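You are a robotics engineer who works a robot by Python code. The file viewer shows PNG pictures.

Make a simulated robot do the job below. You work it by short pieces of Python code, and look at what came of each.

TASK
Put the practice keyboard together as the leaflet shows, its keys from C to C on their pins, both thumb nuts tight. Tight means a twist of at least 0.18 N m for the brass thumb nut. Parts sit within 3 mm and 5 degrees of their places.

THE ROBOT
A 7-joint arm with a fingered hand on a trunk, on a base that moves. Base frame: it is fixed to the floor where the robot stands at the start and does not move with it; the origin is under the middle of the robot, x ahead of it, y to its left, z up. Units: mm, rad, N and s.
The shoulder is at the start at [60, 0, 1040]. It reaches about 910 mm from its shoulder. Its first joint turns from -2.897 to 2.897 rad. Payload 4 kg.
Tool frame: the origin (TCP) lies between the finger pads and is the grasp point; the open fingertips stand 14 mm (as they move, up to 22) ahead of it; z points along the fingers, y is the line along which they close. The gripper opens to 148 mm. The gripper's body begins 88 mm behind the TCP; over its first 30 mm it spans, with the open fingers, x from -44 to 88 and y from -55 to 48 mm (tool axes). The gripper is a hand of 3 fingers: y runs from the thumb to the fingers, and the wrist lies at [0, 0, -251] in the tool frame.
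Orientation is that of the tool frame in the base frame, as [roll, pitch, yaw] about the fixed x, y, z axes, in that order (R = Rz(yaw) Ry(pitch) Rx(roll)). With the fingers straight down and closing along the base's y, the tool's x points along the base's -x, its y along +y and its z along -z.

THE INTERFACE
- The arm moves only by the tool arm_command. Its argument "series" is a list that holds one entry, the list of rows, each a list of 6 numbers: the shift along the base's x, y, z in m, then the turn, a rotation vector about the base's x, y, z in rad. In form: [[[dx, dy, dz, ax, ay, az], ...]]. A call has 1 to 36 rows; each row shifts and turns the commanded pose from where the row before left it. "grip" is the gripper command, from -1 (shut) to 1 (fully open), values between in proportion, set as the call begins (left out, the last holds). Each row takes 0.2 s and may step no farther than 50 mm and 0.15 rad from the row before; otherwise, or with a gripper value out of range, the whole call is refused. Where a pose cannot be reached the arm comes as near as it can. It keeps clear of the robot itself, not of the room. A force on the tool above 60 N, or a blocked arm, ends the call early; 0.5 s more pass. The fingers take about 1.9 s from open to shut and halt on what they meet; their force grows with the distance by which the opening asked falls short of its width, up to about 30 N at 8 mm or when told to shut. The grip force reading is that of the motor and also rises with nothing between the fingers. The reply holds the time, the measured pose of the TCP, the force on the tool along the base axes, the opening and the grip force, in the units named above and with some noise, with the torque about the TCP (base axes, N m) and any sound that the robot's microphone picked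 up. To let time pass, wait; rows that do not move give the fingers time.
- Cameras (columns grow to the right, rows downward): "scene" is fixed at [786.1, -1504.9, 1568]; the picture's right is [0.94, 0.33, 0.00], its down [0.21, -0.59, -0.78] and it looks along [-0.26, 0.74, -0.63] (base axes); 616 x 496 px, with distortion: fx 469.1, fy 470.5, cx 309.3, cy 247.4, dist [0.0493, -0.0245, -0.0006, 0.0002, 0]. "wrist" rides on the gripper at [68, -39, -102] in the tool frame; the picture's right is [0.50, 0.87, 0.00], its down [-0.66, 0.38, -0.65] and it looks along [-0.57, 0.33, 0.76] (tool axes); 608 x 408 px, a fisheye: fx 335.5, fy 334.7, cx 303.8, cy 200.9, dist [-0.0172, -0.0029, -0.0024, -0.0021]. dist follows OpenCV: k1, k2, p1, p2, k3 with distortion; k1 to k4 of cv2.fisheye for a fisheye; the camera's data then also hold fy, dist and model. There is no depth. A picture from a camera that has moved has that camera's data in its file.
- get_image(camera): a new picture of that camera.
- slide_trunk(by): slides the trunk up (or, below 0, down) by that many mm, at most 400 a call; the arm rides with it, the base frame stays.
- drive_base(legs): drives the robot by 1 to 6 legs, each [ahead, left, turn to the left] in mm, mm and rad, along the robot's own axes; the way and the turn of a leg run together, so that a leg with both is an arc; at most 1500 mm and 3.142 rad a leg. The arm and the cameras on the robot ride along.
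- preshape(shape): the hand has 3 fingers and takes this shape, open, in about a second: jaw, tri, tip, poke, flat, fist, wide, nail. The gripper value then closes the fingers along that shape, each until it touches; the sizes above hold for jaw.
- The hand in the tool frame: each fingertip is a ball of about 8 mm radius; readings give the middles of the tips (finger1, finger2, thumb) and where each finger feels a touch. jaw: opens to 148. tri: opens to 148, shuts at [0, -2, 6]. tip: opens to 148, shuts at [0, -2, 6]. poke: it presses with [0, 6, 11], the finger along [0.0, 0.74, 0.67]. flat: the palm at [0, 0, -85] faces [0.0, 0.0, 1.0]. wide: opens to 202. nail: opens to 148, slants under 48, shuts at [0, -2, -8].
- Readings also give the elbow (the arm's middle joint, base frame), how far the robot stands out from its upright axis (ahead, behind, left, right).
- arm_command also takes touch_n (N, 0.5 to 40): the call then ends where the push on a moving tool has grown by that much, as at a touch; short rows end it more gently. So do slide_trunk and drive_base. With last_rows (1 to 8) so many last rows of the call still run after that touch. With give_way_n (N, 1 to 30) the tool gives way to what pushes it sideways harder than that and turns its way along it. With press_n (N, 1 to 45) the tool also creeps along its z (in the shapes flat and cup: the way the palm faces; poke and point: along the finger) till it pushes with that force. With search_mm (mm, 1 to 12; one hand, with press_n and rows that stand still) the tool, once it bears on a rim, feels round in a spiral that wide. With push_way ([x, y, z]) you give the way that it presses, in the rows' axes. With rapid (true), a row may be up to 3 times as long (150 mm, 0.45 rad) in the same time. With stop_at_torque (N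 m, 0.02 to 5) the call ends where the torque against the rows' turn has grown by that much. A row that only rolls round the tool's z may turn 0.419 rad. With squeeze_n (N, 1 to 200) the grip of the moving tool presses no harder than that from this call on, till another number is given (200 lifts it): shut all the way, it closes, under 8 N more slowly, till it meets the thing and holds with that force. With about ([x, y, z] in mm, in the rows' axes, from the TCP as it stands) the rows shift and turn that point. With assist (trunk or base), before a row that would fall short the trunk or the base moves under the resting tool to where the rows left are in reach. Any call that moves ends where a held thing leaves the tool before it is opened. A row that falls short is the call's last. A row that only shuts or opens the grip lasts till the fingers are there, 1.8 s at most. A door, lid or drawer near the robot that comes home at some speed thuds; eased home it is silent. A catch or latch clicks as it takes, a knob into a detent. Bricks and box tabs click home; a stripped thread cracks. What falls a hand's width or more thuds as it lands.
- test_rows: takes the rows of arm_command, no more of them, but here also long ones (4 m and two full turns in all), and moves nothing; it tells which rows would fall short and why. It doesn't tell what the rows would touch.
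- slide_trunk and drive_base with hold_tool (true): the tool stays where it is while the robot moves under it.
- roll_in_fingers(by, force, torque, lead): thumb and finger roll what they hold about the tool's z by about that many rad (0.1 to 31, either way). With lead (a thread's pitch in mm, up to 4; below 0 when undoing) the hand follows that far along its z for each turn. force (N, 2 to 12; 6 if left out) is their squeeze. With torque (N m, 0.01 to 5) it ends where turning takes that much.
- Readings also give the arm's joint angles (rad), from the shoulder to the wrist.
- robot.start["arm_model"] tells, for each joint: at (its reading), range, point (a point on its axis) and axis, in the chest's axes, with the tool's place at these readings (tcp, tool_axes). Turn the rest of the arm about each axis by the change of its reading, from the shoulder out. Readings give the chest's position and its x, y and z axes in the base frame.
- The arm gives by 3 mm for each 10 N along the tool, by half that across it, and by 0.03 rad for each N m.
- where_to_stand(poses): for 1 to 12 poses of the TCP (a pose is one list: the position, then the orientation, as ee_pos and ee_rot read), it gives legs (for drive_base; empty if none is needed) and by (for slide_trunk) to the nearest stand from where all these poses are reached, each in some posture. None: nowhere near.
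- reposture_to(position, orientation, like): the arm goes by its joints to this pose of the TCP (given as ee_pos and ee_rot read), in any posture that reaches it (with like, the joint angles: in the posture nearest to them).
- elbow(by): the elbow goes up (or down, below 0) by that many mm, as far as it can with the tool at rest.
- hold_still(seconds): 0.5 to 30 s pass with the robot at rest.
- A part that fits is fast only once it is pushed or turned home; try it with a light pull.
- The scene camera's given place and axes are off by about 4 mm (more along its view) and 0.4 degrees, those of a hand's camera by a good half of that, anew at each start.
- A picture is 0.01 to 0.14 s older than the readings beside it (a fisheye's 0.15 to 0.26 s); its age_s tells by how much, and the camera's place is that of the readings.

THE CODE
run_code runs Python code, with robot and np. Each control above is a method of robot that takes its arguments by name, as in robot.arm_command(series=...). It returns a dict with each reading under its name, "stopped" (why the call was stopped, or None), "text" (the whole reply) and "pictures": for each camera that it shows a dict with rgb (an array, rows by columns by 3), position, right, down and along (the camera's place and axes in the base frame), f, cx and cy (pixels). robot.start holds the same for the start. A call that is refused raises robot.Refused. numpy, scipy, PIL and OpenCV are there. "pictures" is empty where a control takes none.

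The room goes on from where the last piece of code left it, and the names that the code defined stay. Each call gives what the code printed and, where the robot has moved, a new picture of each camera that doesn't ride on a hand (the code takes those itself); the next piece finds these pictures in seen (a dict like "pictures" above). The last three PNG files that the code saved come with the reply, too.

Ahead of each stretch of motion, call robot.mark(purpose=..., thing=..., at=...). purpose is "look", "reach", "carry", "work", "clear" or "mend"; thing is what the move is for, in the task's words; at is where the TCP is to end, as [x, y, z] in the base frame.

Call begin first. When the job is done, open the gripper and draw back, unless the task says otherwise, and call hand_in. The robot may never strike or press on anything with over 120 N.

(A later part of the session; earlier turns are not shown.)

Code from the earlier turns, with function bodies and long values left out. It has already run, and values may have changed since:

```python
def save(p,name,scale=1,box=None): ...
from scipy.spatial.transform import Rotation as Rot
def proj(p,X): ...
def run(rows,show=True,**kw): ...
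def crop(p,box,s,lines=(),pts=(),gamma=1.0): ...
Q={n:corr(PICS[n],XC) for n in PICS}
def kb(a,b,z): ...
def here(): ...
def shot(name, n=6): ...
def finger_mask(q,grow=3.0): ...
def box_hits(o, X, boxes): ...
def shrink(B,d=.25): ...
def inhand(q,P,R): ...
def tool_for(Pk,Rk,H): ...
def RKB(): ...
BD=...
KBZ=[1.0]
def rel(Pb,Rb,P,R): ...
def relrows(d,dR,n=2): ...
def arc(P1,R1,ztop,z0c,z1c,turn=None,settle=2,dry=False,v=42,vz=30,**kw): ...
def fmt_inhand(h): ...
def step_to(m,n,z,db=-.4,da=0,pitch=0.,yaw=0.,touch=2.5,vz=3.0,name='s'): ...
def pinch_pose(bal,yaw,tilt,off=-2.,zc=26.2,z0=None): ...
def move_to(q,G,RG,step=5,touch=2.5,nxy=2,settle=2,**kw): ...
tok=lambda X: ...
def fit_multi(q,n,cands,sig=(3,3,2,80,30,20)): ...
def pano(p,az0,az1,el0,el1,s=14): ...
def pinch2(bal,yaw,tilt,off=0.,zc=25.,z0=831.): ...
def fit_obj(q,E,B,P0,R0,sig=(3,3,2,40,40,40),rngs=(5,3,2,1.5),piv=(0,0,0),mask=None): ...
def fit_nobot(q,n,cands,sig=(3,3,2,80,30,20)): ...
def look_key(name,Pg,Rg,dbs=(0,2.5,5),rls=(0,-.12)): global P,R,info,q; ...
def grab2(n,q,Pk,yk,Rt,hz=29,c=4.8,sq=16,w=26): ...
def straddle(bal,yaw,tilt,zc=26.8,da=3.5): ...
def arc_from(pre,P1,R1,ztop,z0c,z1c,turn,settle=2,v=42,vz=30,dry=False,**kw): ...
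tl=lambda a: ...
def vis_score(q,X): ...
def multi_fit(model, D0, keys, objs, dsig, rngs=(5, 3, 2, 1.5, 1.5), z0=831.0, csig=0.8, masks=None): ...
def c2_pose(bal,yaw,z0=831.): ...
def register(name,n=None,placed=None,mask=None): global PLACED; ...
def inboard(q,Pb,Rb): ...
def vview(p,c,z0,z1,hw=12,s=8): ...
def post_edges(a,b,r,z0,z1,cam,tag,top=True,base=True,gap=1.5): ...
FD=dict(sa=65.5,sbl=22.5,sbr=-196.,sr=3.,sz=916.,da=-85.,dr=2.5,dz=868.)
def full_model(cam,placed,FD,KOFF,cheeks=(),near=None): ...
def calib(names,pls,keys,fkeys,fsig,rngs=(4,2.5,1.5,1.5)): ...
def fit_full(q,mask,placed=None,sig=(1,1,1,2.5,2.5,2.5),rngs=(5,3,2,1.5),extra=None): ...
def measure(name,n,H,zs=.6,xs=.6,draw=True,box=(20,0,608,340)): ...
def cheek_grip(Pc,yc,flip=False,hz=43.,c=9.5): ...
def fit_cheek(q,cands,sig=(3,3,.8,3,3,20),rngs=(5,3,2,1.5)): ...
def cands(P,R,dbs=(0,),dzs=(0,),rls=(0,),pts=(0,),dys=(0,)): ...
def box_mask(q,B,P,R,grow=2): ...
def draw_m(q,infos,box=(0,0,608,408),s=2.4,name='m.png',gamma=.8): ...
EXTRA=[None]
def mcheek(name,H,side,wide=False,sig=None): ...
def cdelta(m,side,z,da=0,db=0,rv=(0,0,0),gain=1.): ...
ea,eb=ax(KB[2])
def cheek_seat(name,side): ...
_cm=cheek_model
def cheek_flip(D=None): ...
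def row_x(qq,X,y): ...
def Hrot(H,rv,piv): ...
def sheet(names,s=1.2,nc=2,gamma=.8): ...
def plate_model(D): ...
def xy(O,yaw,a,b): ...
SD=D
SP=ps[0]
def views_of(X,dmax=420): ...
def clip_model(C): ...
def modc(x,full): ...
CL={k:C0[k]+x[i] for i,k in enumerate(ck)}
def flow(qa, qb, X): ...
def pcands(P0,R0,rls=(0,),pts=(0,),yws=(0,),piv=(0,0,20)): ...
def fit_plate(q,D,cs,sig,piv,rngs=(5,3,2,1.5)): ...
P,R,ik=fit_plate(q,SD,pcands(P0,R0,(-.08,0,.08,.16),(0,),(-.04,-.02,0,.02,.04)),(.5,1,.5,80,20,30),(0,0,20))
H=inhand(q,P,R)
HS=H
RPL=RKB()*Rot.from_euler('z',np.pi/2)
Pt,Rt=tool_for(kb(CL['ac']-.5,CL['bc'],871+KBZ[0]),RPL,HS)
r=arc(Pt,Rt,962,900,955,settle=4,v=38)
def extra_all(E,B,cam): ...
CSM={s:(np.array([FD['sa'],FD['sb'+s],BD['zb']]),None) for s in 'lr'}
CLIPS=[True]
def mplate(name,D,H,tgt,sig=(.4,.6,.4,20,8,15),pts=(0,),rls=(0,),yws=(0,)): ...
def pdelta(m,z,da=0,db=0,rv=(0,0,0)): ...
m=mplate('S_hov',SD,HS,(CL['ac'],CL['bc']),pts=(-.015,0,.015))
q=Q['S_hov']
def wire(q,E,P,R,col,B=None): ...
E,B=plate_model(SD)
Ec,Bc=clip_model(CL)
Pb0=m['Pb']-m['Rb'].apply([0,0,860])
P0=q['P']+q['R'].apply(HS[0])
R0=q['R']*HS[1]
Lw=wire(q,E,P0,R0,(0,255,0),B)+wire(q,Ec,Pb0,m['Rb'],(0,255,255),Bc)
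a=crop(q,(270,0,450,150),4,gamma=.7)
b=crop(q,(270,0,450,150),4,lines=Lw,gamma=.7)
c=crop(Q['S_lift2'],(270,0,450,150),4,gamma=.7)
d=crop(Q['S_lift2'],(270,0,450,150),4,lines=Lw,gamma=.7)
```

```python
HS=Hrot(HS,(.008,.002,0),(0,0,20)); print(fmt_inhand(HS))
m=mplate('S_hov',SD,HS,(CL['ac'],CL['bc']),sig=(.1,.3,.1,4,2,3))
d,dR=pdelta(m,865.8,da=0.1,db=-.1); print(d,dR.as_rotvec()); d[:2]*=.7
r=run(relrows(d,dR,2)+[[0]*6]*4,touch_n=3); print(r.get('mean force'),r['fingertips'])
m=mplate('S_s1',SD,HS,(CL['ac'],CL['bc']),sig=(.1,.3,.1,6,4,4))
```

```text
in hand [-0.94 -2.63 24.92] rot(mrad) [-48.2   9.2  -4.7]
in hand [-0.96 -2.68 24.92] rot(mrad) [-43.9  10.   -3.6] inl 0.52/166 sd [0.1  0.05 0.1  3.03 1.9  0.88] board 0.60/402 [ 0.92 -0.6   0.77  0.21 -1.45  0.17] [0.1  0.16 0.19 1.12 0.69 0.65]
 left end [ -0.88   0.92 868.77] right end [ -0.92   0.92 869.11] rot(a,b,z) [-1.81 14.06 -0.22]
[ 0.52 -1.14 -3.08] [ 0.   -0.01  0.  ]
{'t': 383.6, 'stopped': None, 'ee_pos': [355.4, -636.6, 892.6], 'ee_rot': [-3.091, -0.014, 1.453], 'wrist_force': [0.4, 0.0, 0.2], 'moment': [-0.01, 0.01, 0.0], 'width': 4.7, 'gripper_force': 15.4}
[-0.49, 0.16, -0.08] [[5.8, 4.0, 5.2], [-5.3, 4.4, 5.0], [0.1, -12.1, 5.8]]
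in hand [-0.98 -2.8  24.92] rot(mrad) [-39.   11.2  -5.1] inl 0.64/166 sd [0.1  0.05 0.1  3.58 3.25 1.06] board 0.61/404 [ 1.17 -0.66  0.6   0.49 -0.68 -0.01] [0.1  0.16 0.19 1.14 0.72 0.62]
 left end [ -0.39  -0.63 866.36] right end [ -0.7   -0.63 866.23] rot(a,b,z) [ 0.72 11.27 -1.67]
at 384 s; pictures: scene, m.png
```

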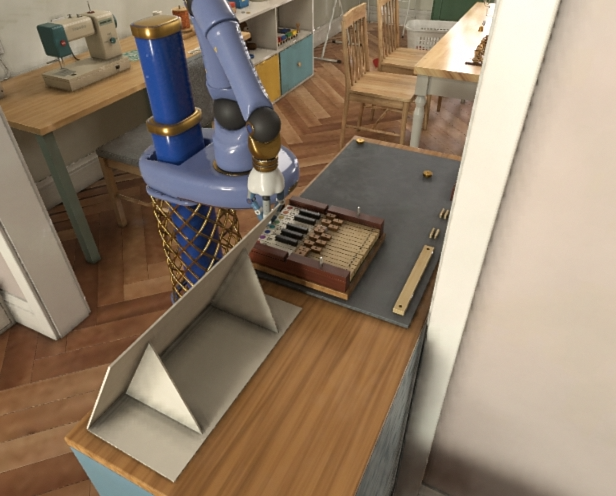

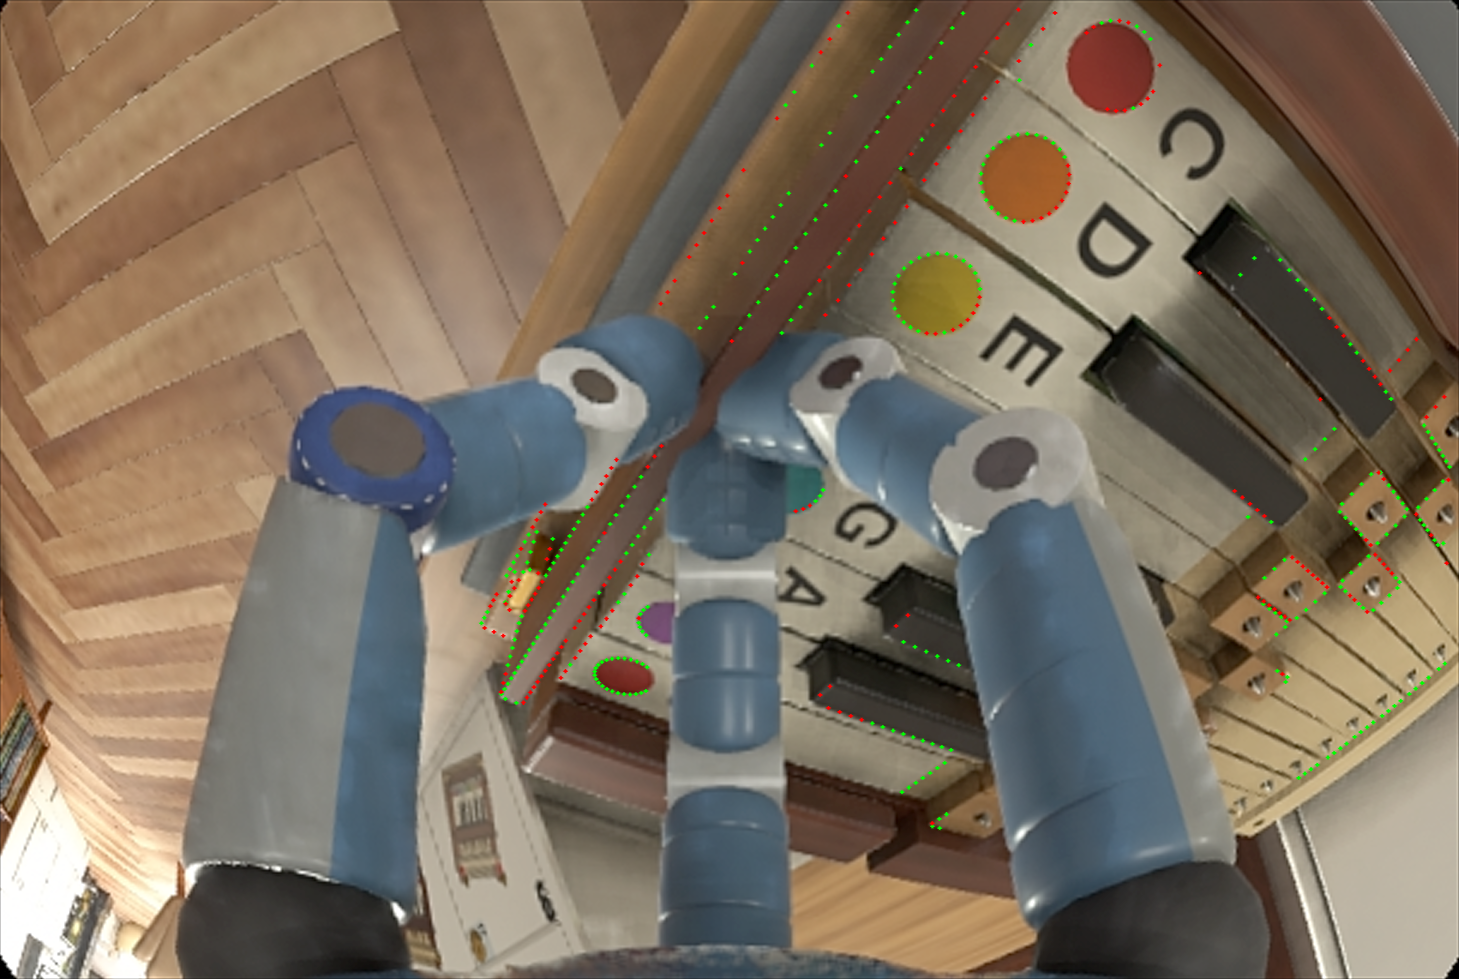

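```python
def clipview(m,D,name='a.png'):
    q=m['q']; E,B=plate_model(D); Ec,Bc=clip_model(CL); Pb0=m['Pb']-m['Rb'].apply([0,0,860])
    Lw=wire(q,E,m['P'],m['R'],(0,255,0),B)+wire(q,Ec,Pb0,m['Rb'],(0,255,255),Bc)
    a=crop(q,(195,205,255,300),10,gamma=.7); b=crop(q,(195,205,255,300),10,lines=Lw,gamma=.7); save(np.hstack([a,b]),name)
clipview(m,SD); print(here()[0],m['q']['P'],m['eL'],m['eR'])
```

```text
[ 354.77 -636.06  892.93] [ 354.77 -636.06  892.93] [ -0.39  -0.63 866.36] [ -0.7   -0.63 866.23]
at 384 s; pictures: a.png
```

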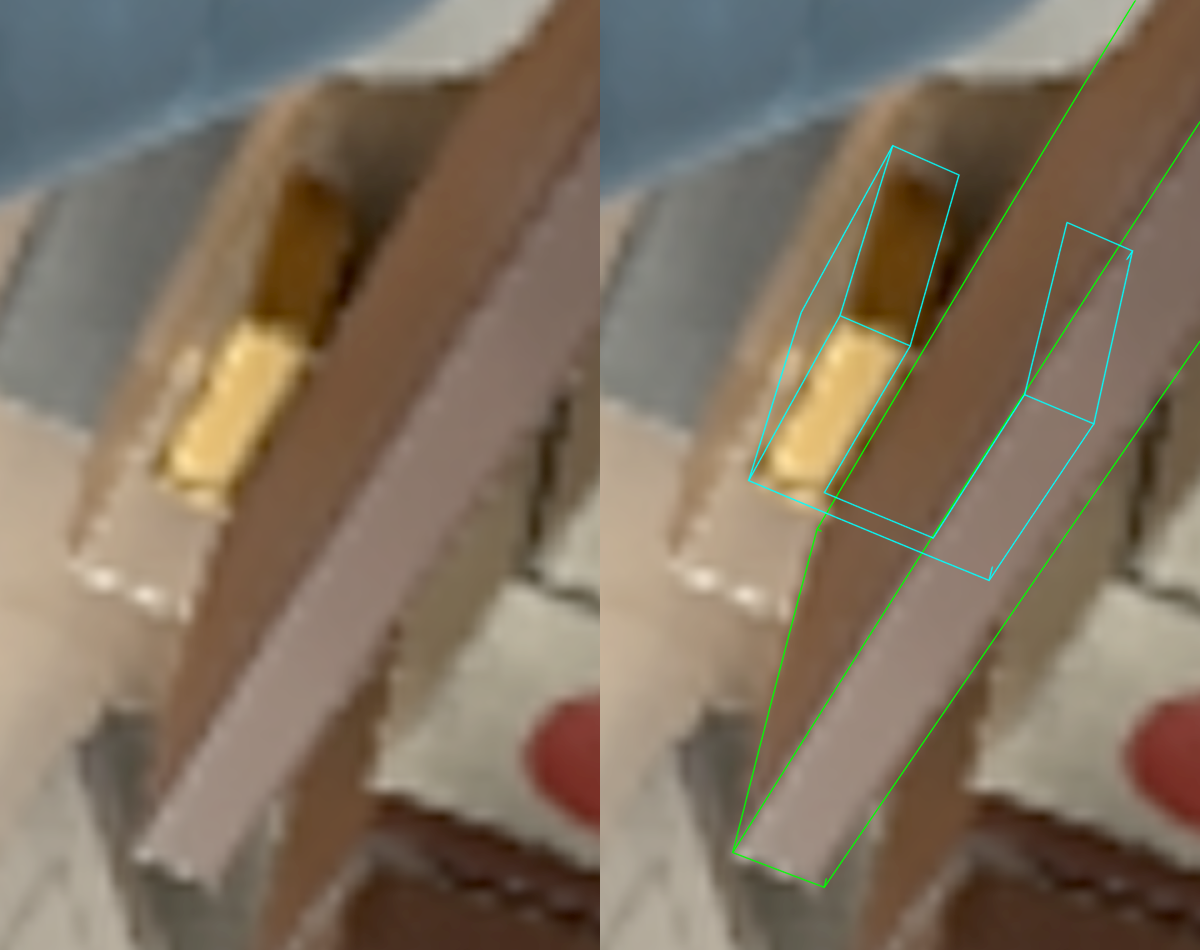

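```python
d=0.5*np.r_[ea[:2],0]+0.15*np.r_[eb[:2],0]
robot.mark(purpose="carry",thing="key slip",at=[float(v) for v in m['q']['P']+d+[0,0,-5.5]])
r=run(relrows(d+[0,0,-.8],Rot.identity(),1)+[[0]*6]+relrows([0,0,-4.5],Rot.identity(),3)+[[0]*6]*4,touch_n=3.5); print(r.get('mean force'),r['fingertips'],r['touch'])
m=mplate('S_s2',SD,HS,(CL['ac'],CL['bc']),sig=(.1,.3,.1,20,20,8),pts=(-.04,-.02,0,.02,.04)); clipview(m,SD)
```

```text
{'t': 385.6, 'stopped': None, 'ee_pos': [353.6, -634.3, 887.9], 'ee_rot': [-3.092, -0.015, 1.453], 'wrist_force': [0.8, -0.8, -0.2], 'moment': [0.03, -0.02, 0.0], 'width': 4.7, 'gripper_force': 16.0}
[0.08, -0.04, 0.23] [[5.8, 4.0, 5.2], [-5.3, 4.4, 5.0], [0.1, -12.1, 5.8]] [None, None, [-0.3, -6.9, 5.2]]
in hand [-0.76 -2.95 24.94] rot(mrad) [-29.8   0.2  -4.1] inl 0.64/158 sd [0.1  0.05 0.1  3.69 3.93 1.1 ] board 0.59/383 [ 0.57  0.66  1.06 -0.26 -0.8   0.02] [0.12 0.18 0.2  1.26 0.83 0.72]
 left end [ -0.06  -0.27 861.91] right end [ -0.18  -0.25 859.42] rot(a,b,z) [13.51 20.54 -0.55]
at 386 s; pictures: scene, m.png, a.png
```

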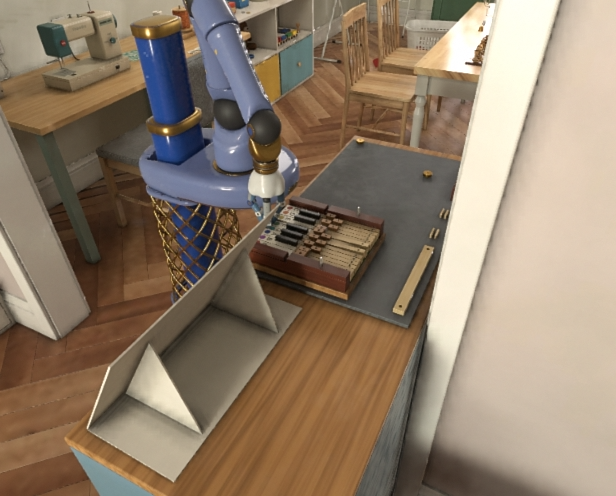

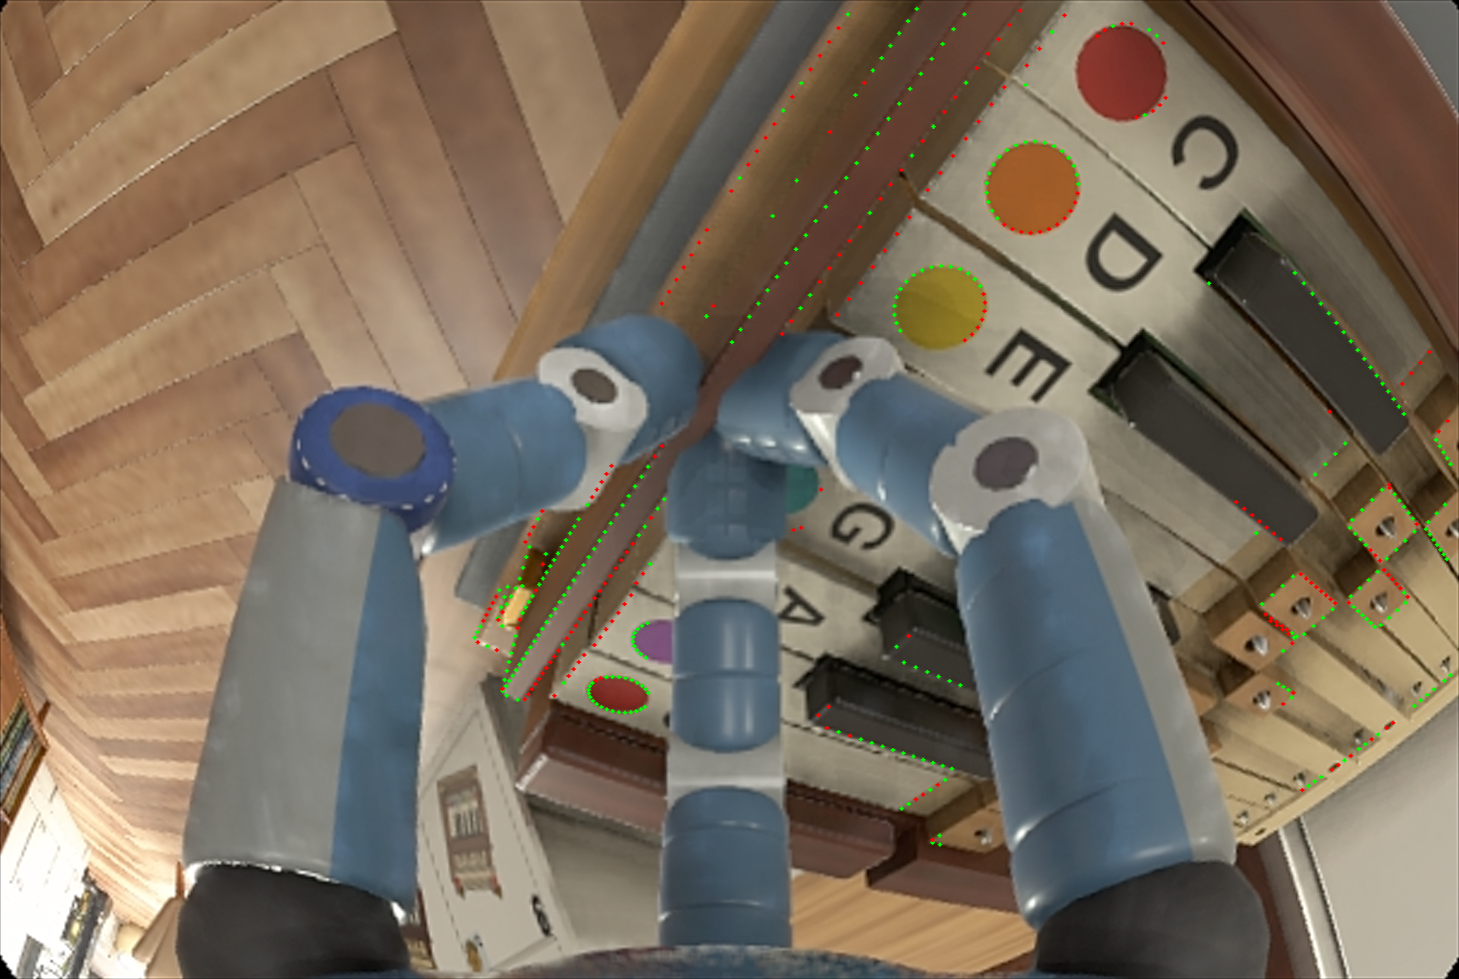

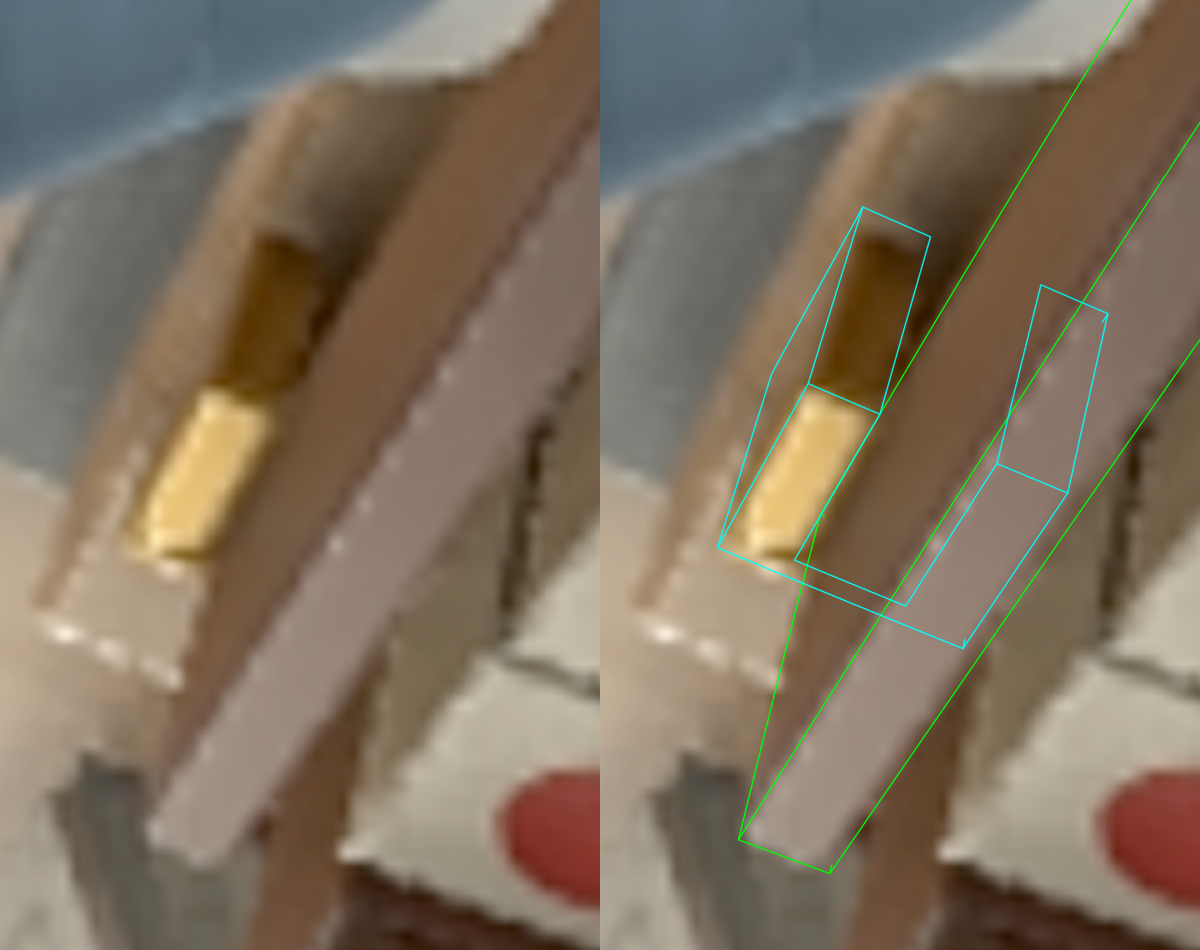

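```python
d=0.1*np.r_[ea[:2],0]-0.65*np.r_[eb[:2],0]
r=run(relrows(d,Rot.identity(),2)+[[0]*6]*5,touch_n=4); print(r.get('mean force'),r['fingertips'],r['touch'])
m=mplate('S_s3',SD,HS,(CL['ac'],CL['bc']),sig=(.1,.3,.1,20,20,8),pts=(-.04,-.02,0,.02,.04)); clipview(m,SD)
```

```text
{'t': 387.2, 'stopped': None, 'ee_pos': [353.6, -634.3, 887.9], 'ee_rot': [-3.092, -0.015, 1.453], 'wrist_force': [-0.2, -0.3, 0.5], 'moment': [-0.01, -0.01, 0.01], 'width': 4.7, 'gripper_force': 15.9}
[0.19, -0.42, 0.2] [[5.8, 4.0, 5.2], [-5.3, 4.4, 5.0], [0.1, -12.1, 5.8]] [None, None, [-0.2, -7.1, 5.4]]
in hand [-0.8  -2.95 24.95] rot(mrad) [-29.9   2.5  -4.7] inl 0.65/157 sd [0.1  0.05 0.1  3.7  3.63 1.03] board 0.57/382 [ 0.53  0.67  1.06 -0.3  -0.78  0.32] [0.12 0.18 0.2  1.26 0.83 0.69]
 left end [  0.05  -0.32 861.69] right end [ -0.25  -0.3  859.61] rot(a,b,z) [11.28 20.47 -1.5 ]
at 387 s; pictures: scene, m.png, a.png
```

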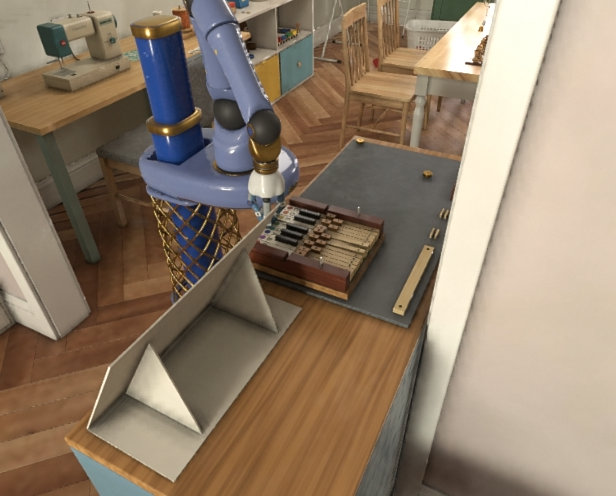

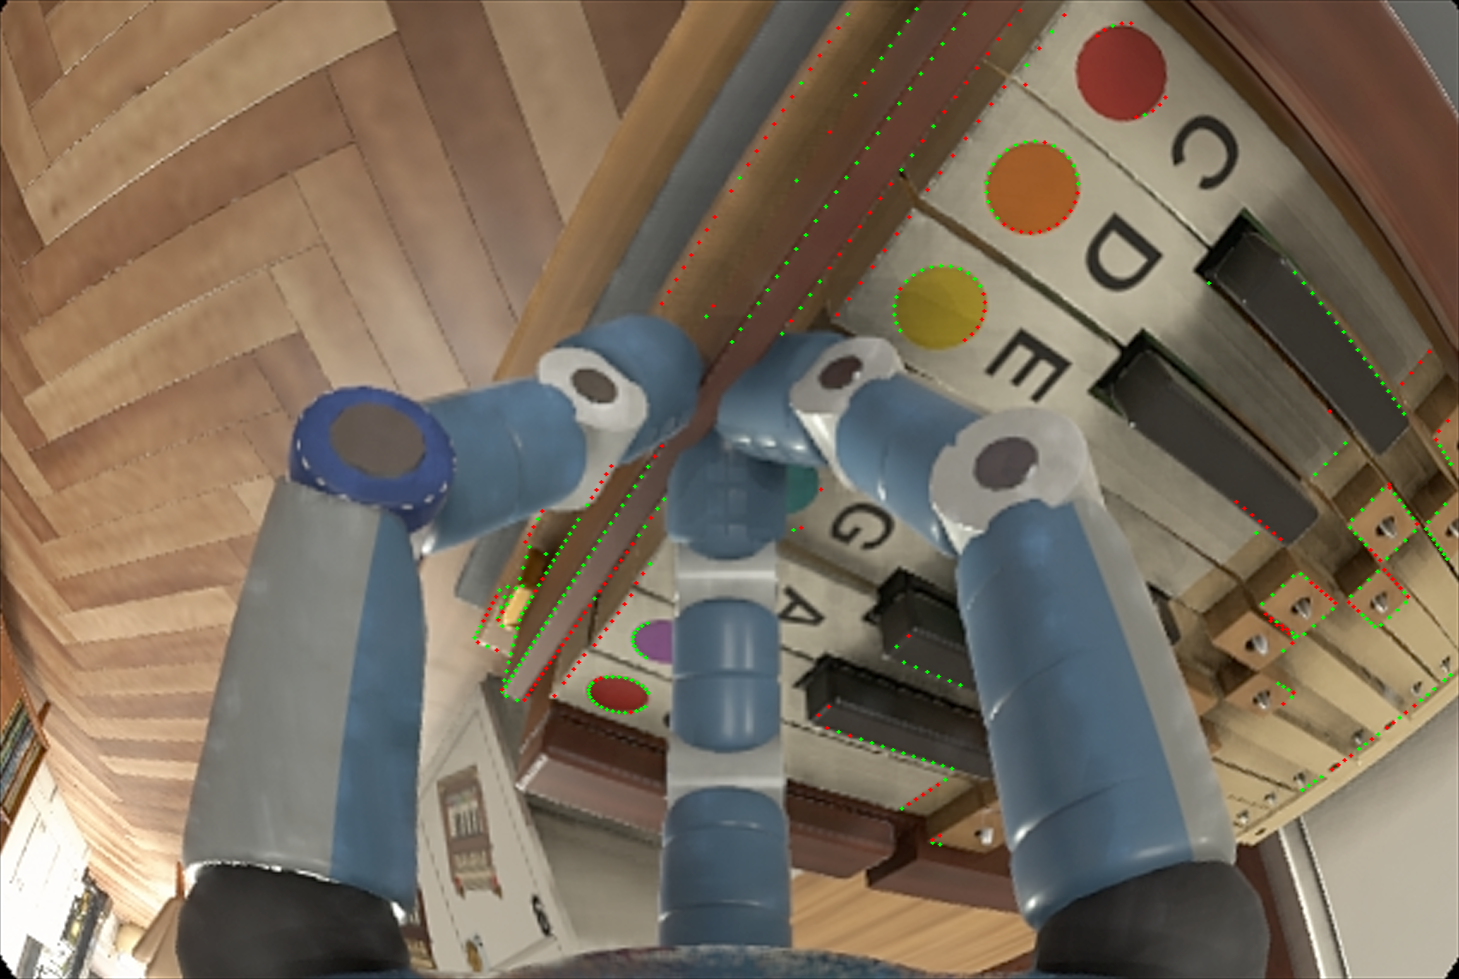

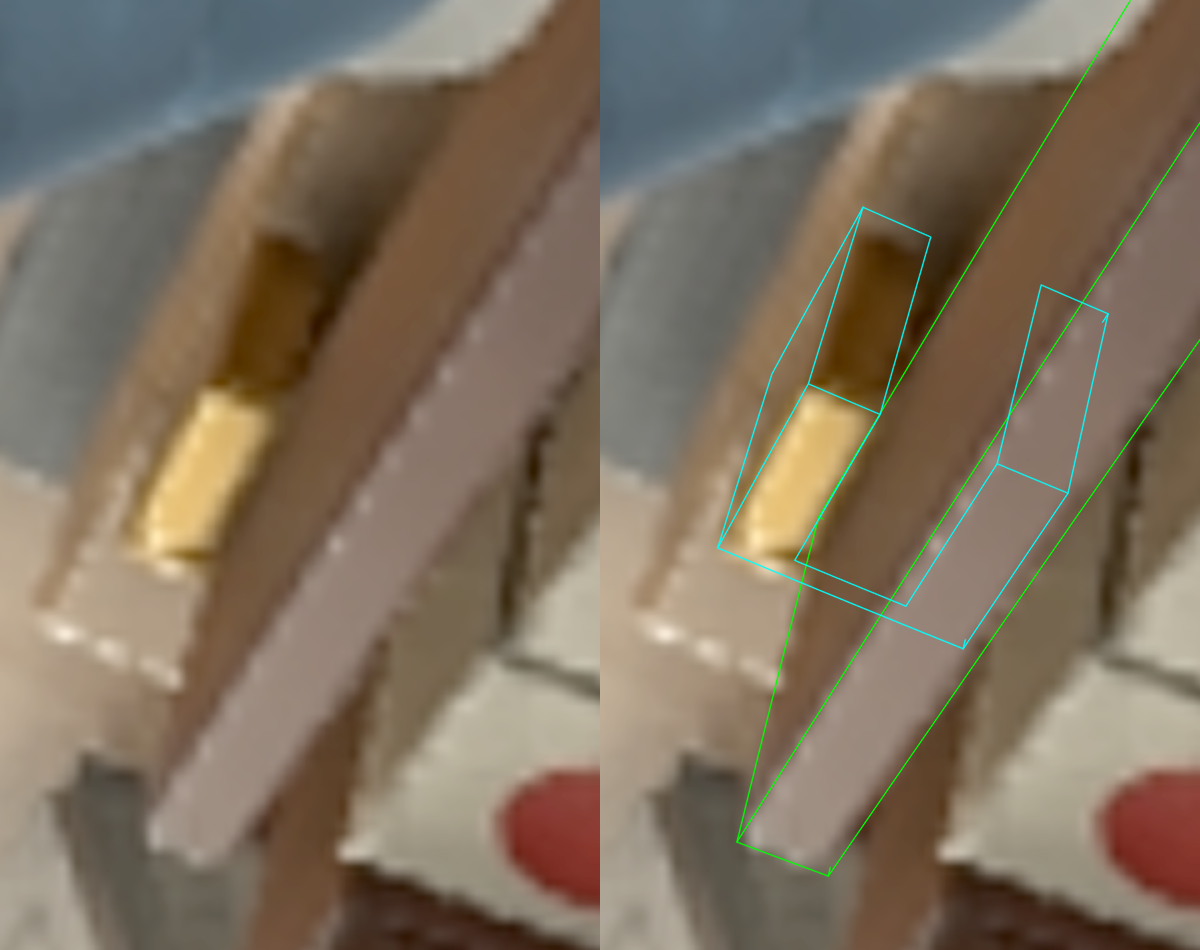

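```python
d=-0.55*np.r_[eb[:2],0]
r=run(relrows(d,Rot.identity(),1)+[[0]*6]*5,touch_n=4); print(r.get('mean force'),r['fingertips'],r['touch'])
m=mplate('S_s4',SD,HS,(CL['ac'],CL['bc']),sig=(.1,.3,.1,20,20,8),pts=(-.04,-.02,0,.02,.04)); clipview(m,SD)
```

```text
{'t': 388.6, 'stopped': None, 'ee_pos': [353.7, -637.1, 887.2], 'ee_rot': [-3.092, -0.015, 1.453], 'wrist_force': [-0.1, 0.6, 1.0], 'moment': [0.0, -0.02, 0.0], 'width': 4.7, 'gripper_force': 16.1}
[0.41, 0.5, 0.19] [[5.8, 4.0, 5.2], [-5.3, 4.4, 5.0], [0.1, -12.1, 5.8]] [None, None, [0.4, -7.5, 5.5]]
in hand [-0.78 -2.92 24.95] rot(mrad) [-31.8   1.5  -0.9] inl 0.64/163 sd [0.1  0.05 0.1  3.49 3.6  1.08] board 0.59/386 [-0.15  0.05  0.92 -0.32 -0.83 -0.61] [0.11 0.18 0.19 1.23 0.8  0.66]
 left end [ -0.8   -1.57 861.73] right end [ -0.26  -1.55 859.37] rot(a,b,z) [12.82 18.81  3.04]
at 389 s; pictures: scene, m.png, a.png
```

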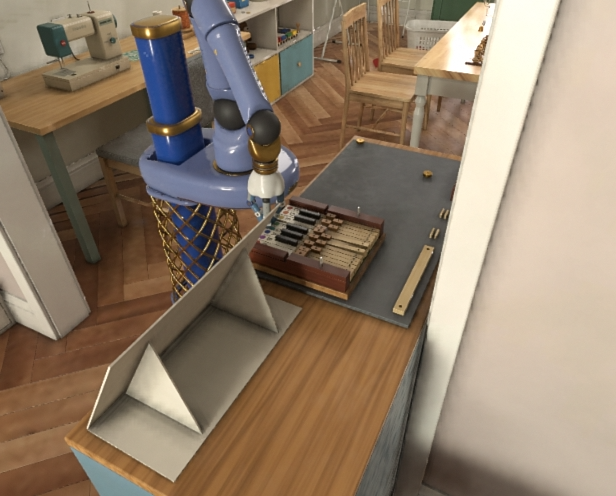

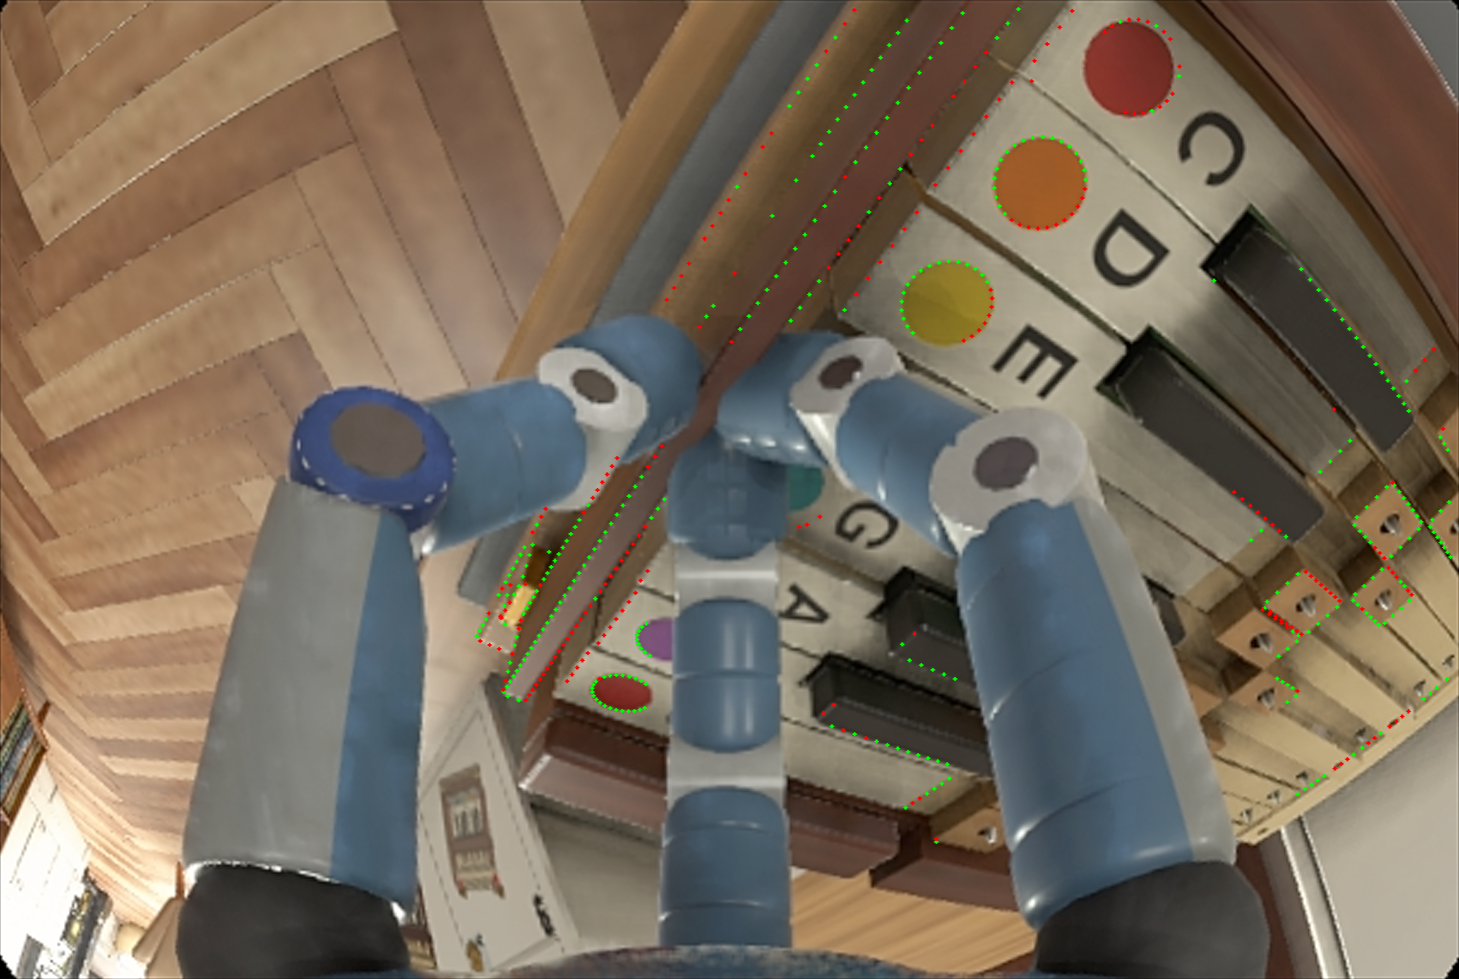

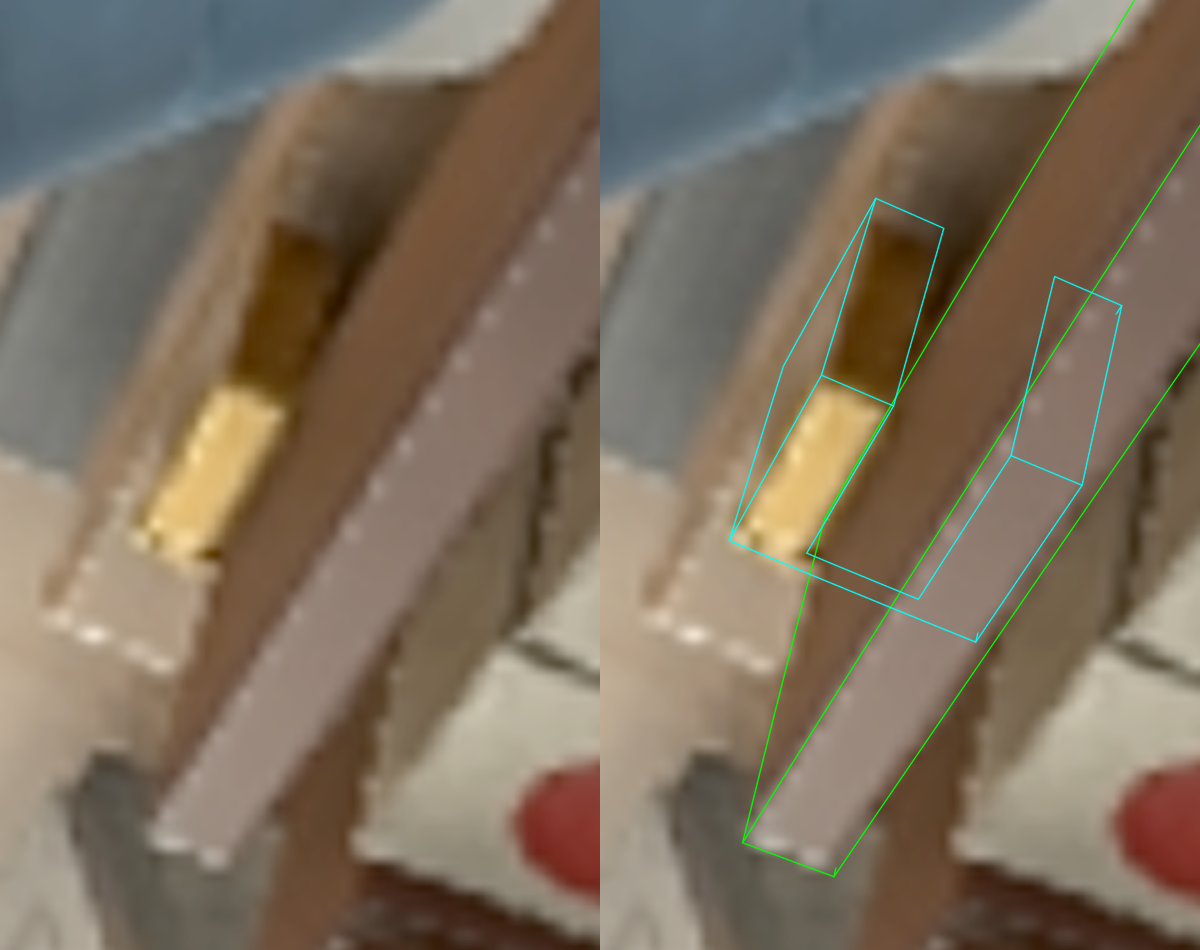

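```python
d=0.8*np.r_[ea[:2],0]+0.35*np.r_[eb[:2],0]; dR=Rot.from_rotvec(-.008*np.r_[ea[:2],0])
r=run(relrows(d,dR,2)+[[0]*6]*5,touch_n=4); print(r.get('mean force'),r['fingertips'],r['touch'])
m=mplate('S_s5',SD,HS,(CL['ac'],CL['bc']),sig=(.1,.3,.1,20,20,8),pts=(-.04,-.02,0,.02,.04)); clipview(m,SD)
```

```text
{'t': 390.2, 'stopped': None, 'ee_pos': [355.1, -637.2, 886.9], 'ee_rot': [-3.096, -0.004, 1.453], 'wrist_force': [0.0, -0.5, 0.2], 'moment': [0.0, 0.01, 0.01], 'width': 4.7, 'gripper_force': 16.2}
[-0.07, 0.03, 0.14] [[5.8, 4.0, 5.2], [-5.3, 4.4, 5.0], [0.1, -12.1, 5.8]] [None, None, [-0.3, -6.9, 4.9]]
in hand [-0.89 -3.02 24.94] rot(mrad) [-27.4   6.8  -4.2] inl 0.66/163 sd [0.1  0.05 0.1  3.59 3.97 1.14] board 0.58/393 [ 0.19 -0.44  0.6  -0.8  -0.93 -0.39] [0.11 0.18 0.19 1.21 0.78 0.71]
 left end [  0.57  -1.56 861.04] right end [  0.43  -1.56 861.37] rot(a,b,z) [-1.82 18.65 -0.77]
at 390 s; pictures: scene, m.png, a.png
```

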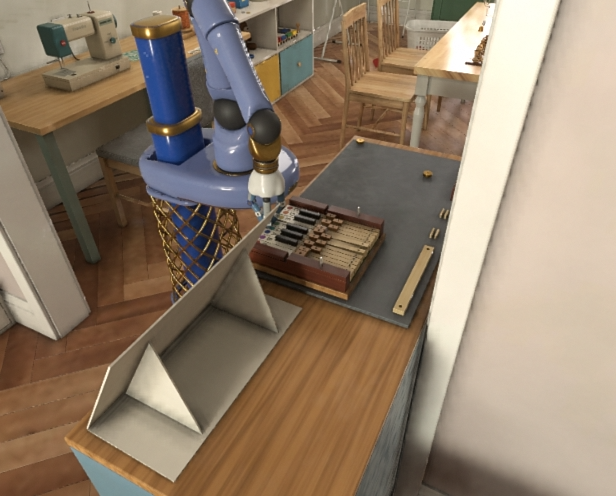

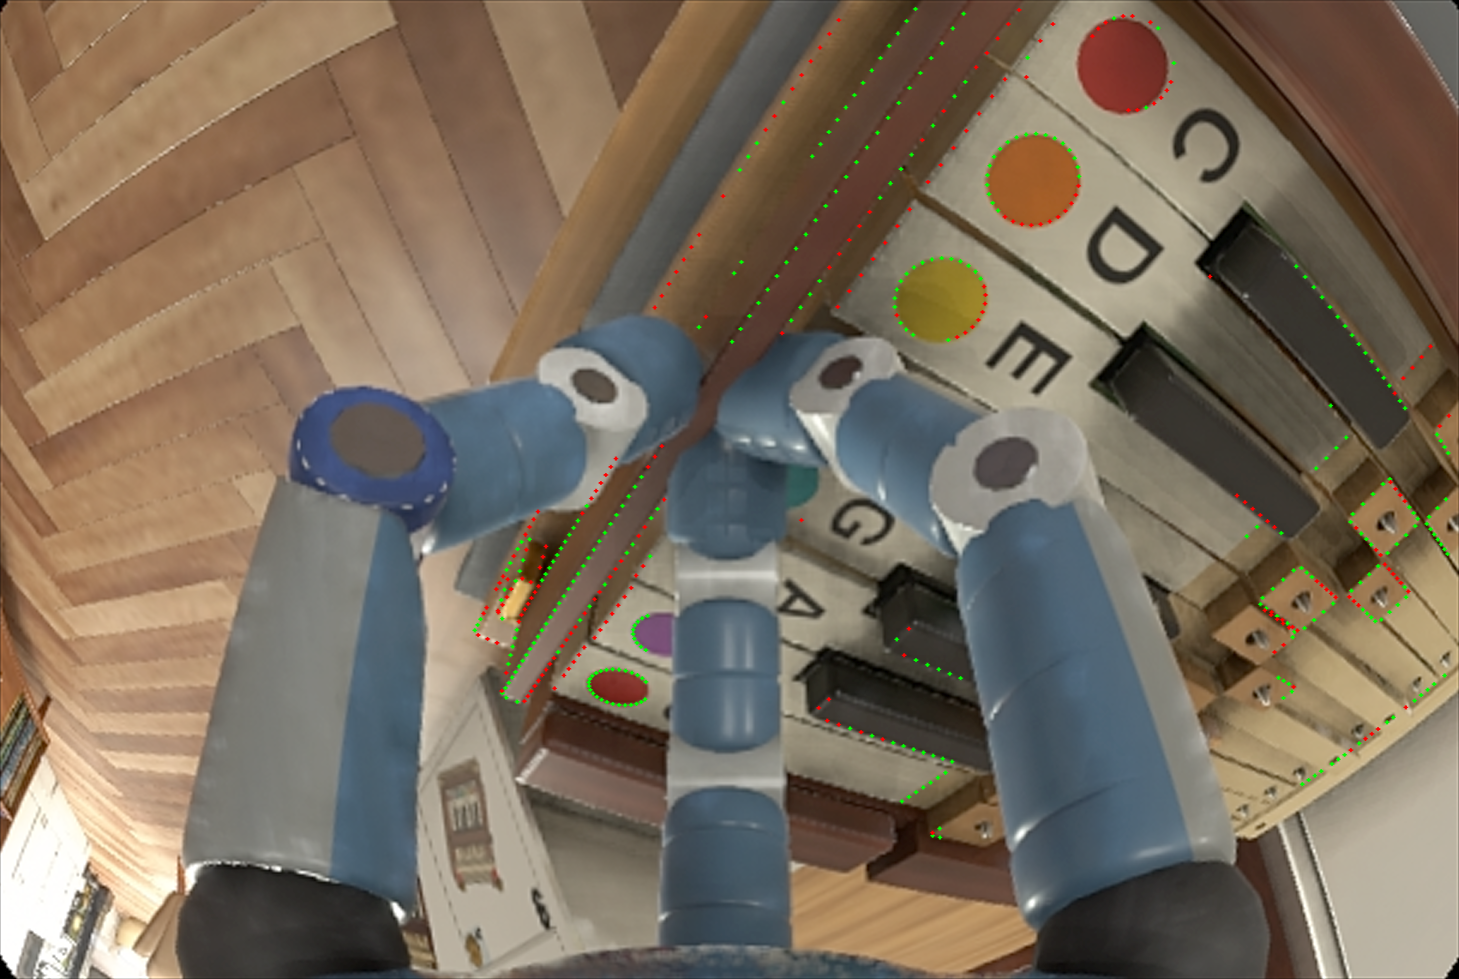

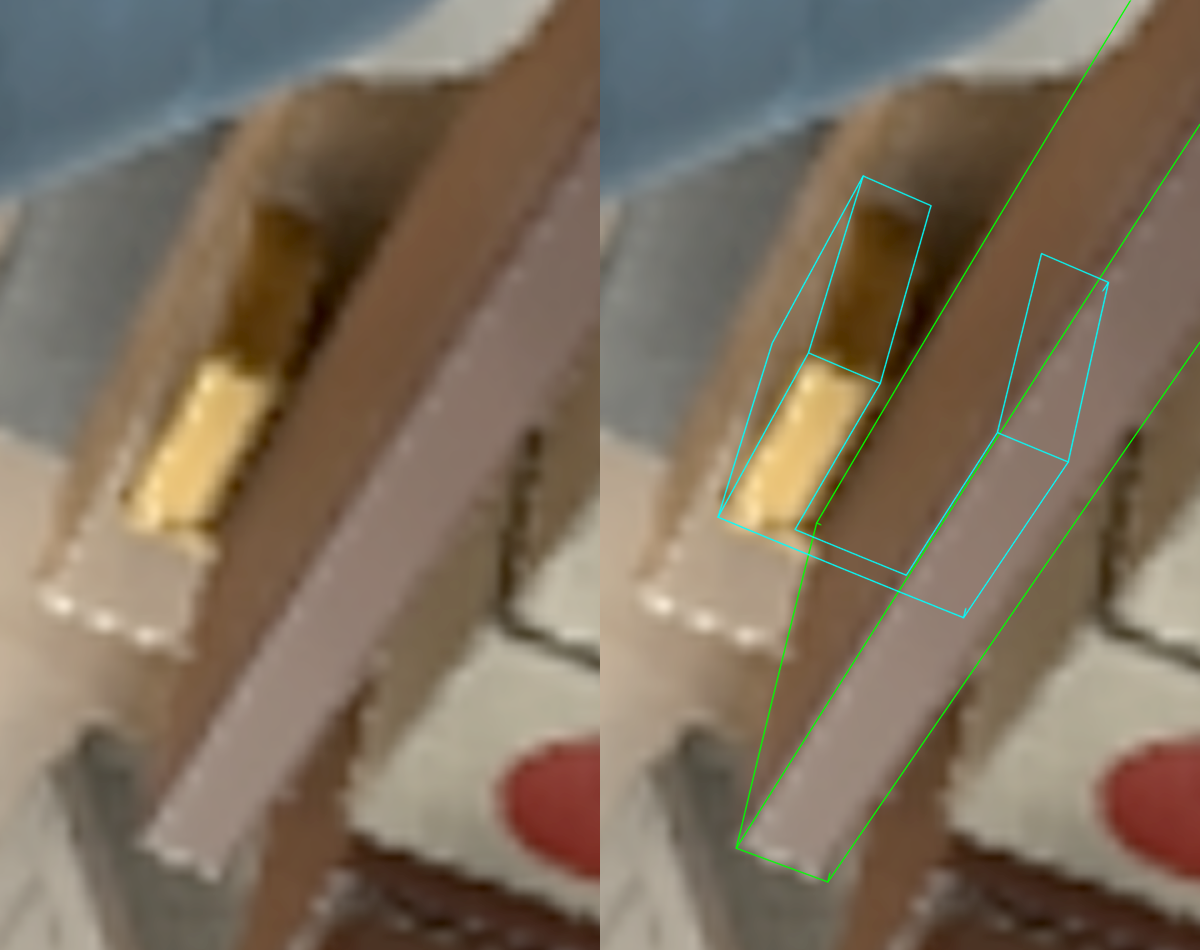

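```python
r=run(relrows([0,0,-1.9],Rot.identity(),2)+[[0]*6]*5,touch_n=2.5); print(r.get('mean force'),r['fingertips'],r['touch'])
m=mplate('S_s6',SD,HS,(CL['ac'],CL['bc']),sig=(.1,.3,.1,20,20,8),pts=(-.04,-.02,0,.02,.04)); clipview(m,SD)
```

```text
{'t': 391.2, 'stopped': "stopped in row 3: the force on the tool changed by as much as was asked; the commanded pose now lies on the row's line, as far along as the tool got", 'ee_pos': [354.6, -637.1, 886.1], 'ee_rot': [-3.096, -0.004, 1.453], 'wrist_force': [0.1, 0.3, -0.2], 'moment': [0.01, 0.0, 0.03], 'width': 4.8, 'gripper_force': 16.0}
STOPPED stopped in row 3: the force on the tool changed by as much as was asked; the commanded pose now lies on the row's line, as far along as the tool got
None [[5.8, 4.0, 5.2], [-5.3, 4.4, 5.0], [0.1, -12.1, 5.8]] [None, None, [-0.6, -7.0, 5.1]]
in hand [-1.05 -3.08 24.94] rot(mrad) [-24.3  14.9  -6.3] inl 0.67/158 sd [0.1  0.05 0.1  3.64 4.15 1.17] board 0.57/387 [ 0.52 -0.34  0.4  -0.4   0.08 -0.55] [0.11 0.17 0.19 1.14 0.78 0.66]
 left end [  1.13  -1.65 858.79] right end [  0.67  -1.63 860.78] rot(a,b,z) [-10.73  20.82  -2.62]
at 391 s; pictures: scene, m.png, a.png
```

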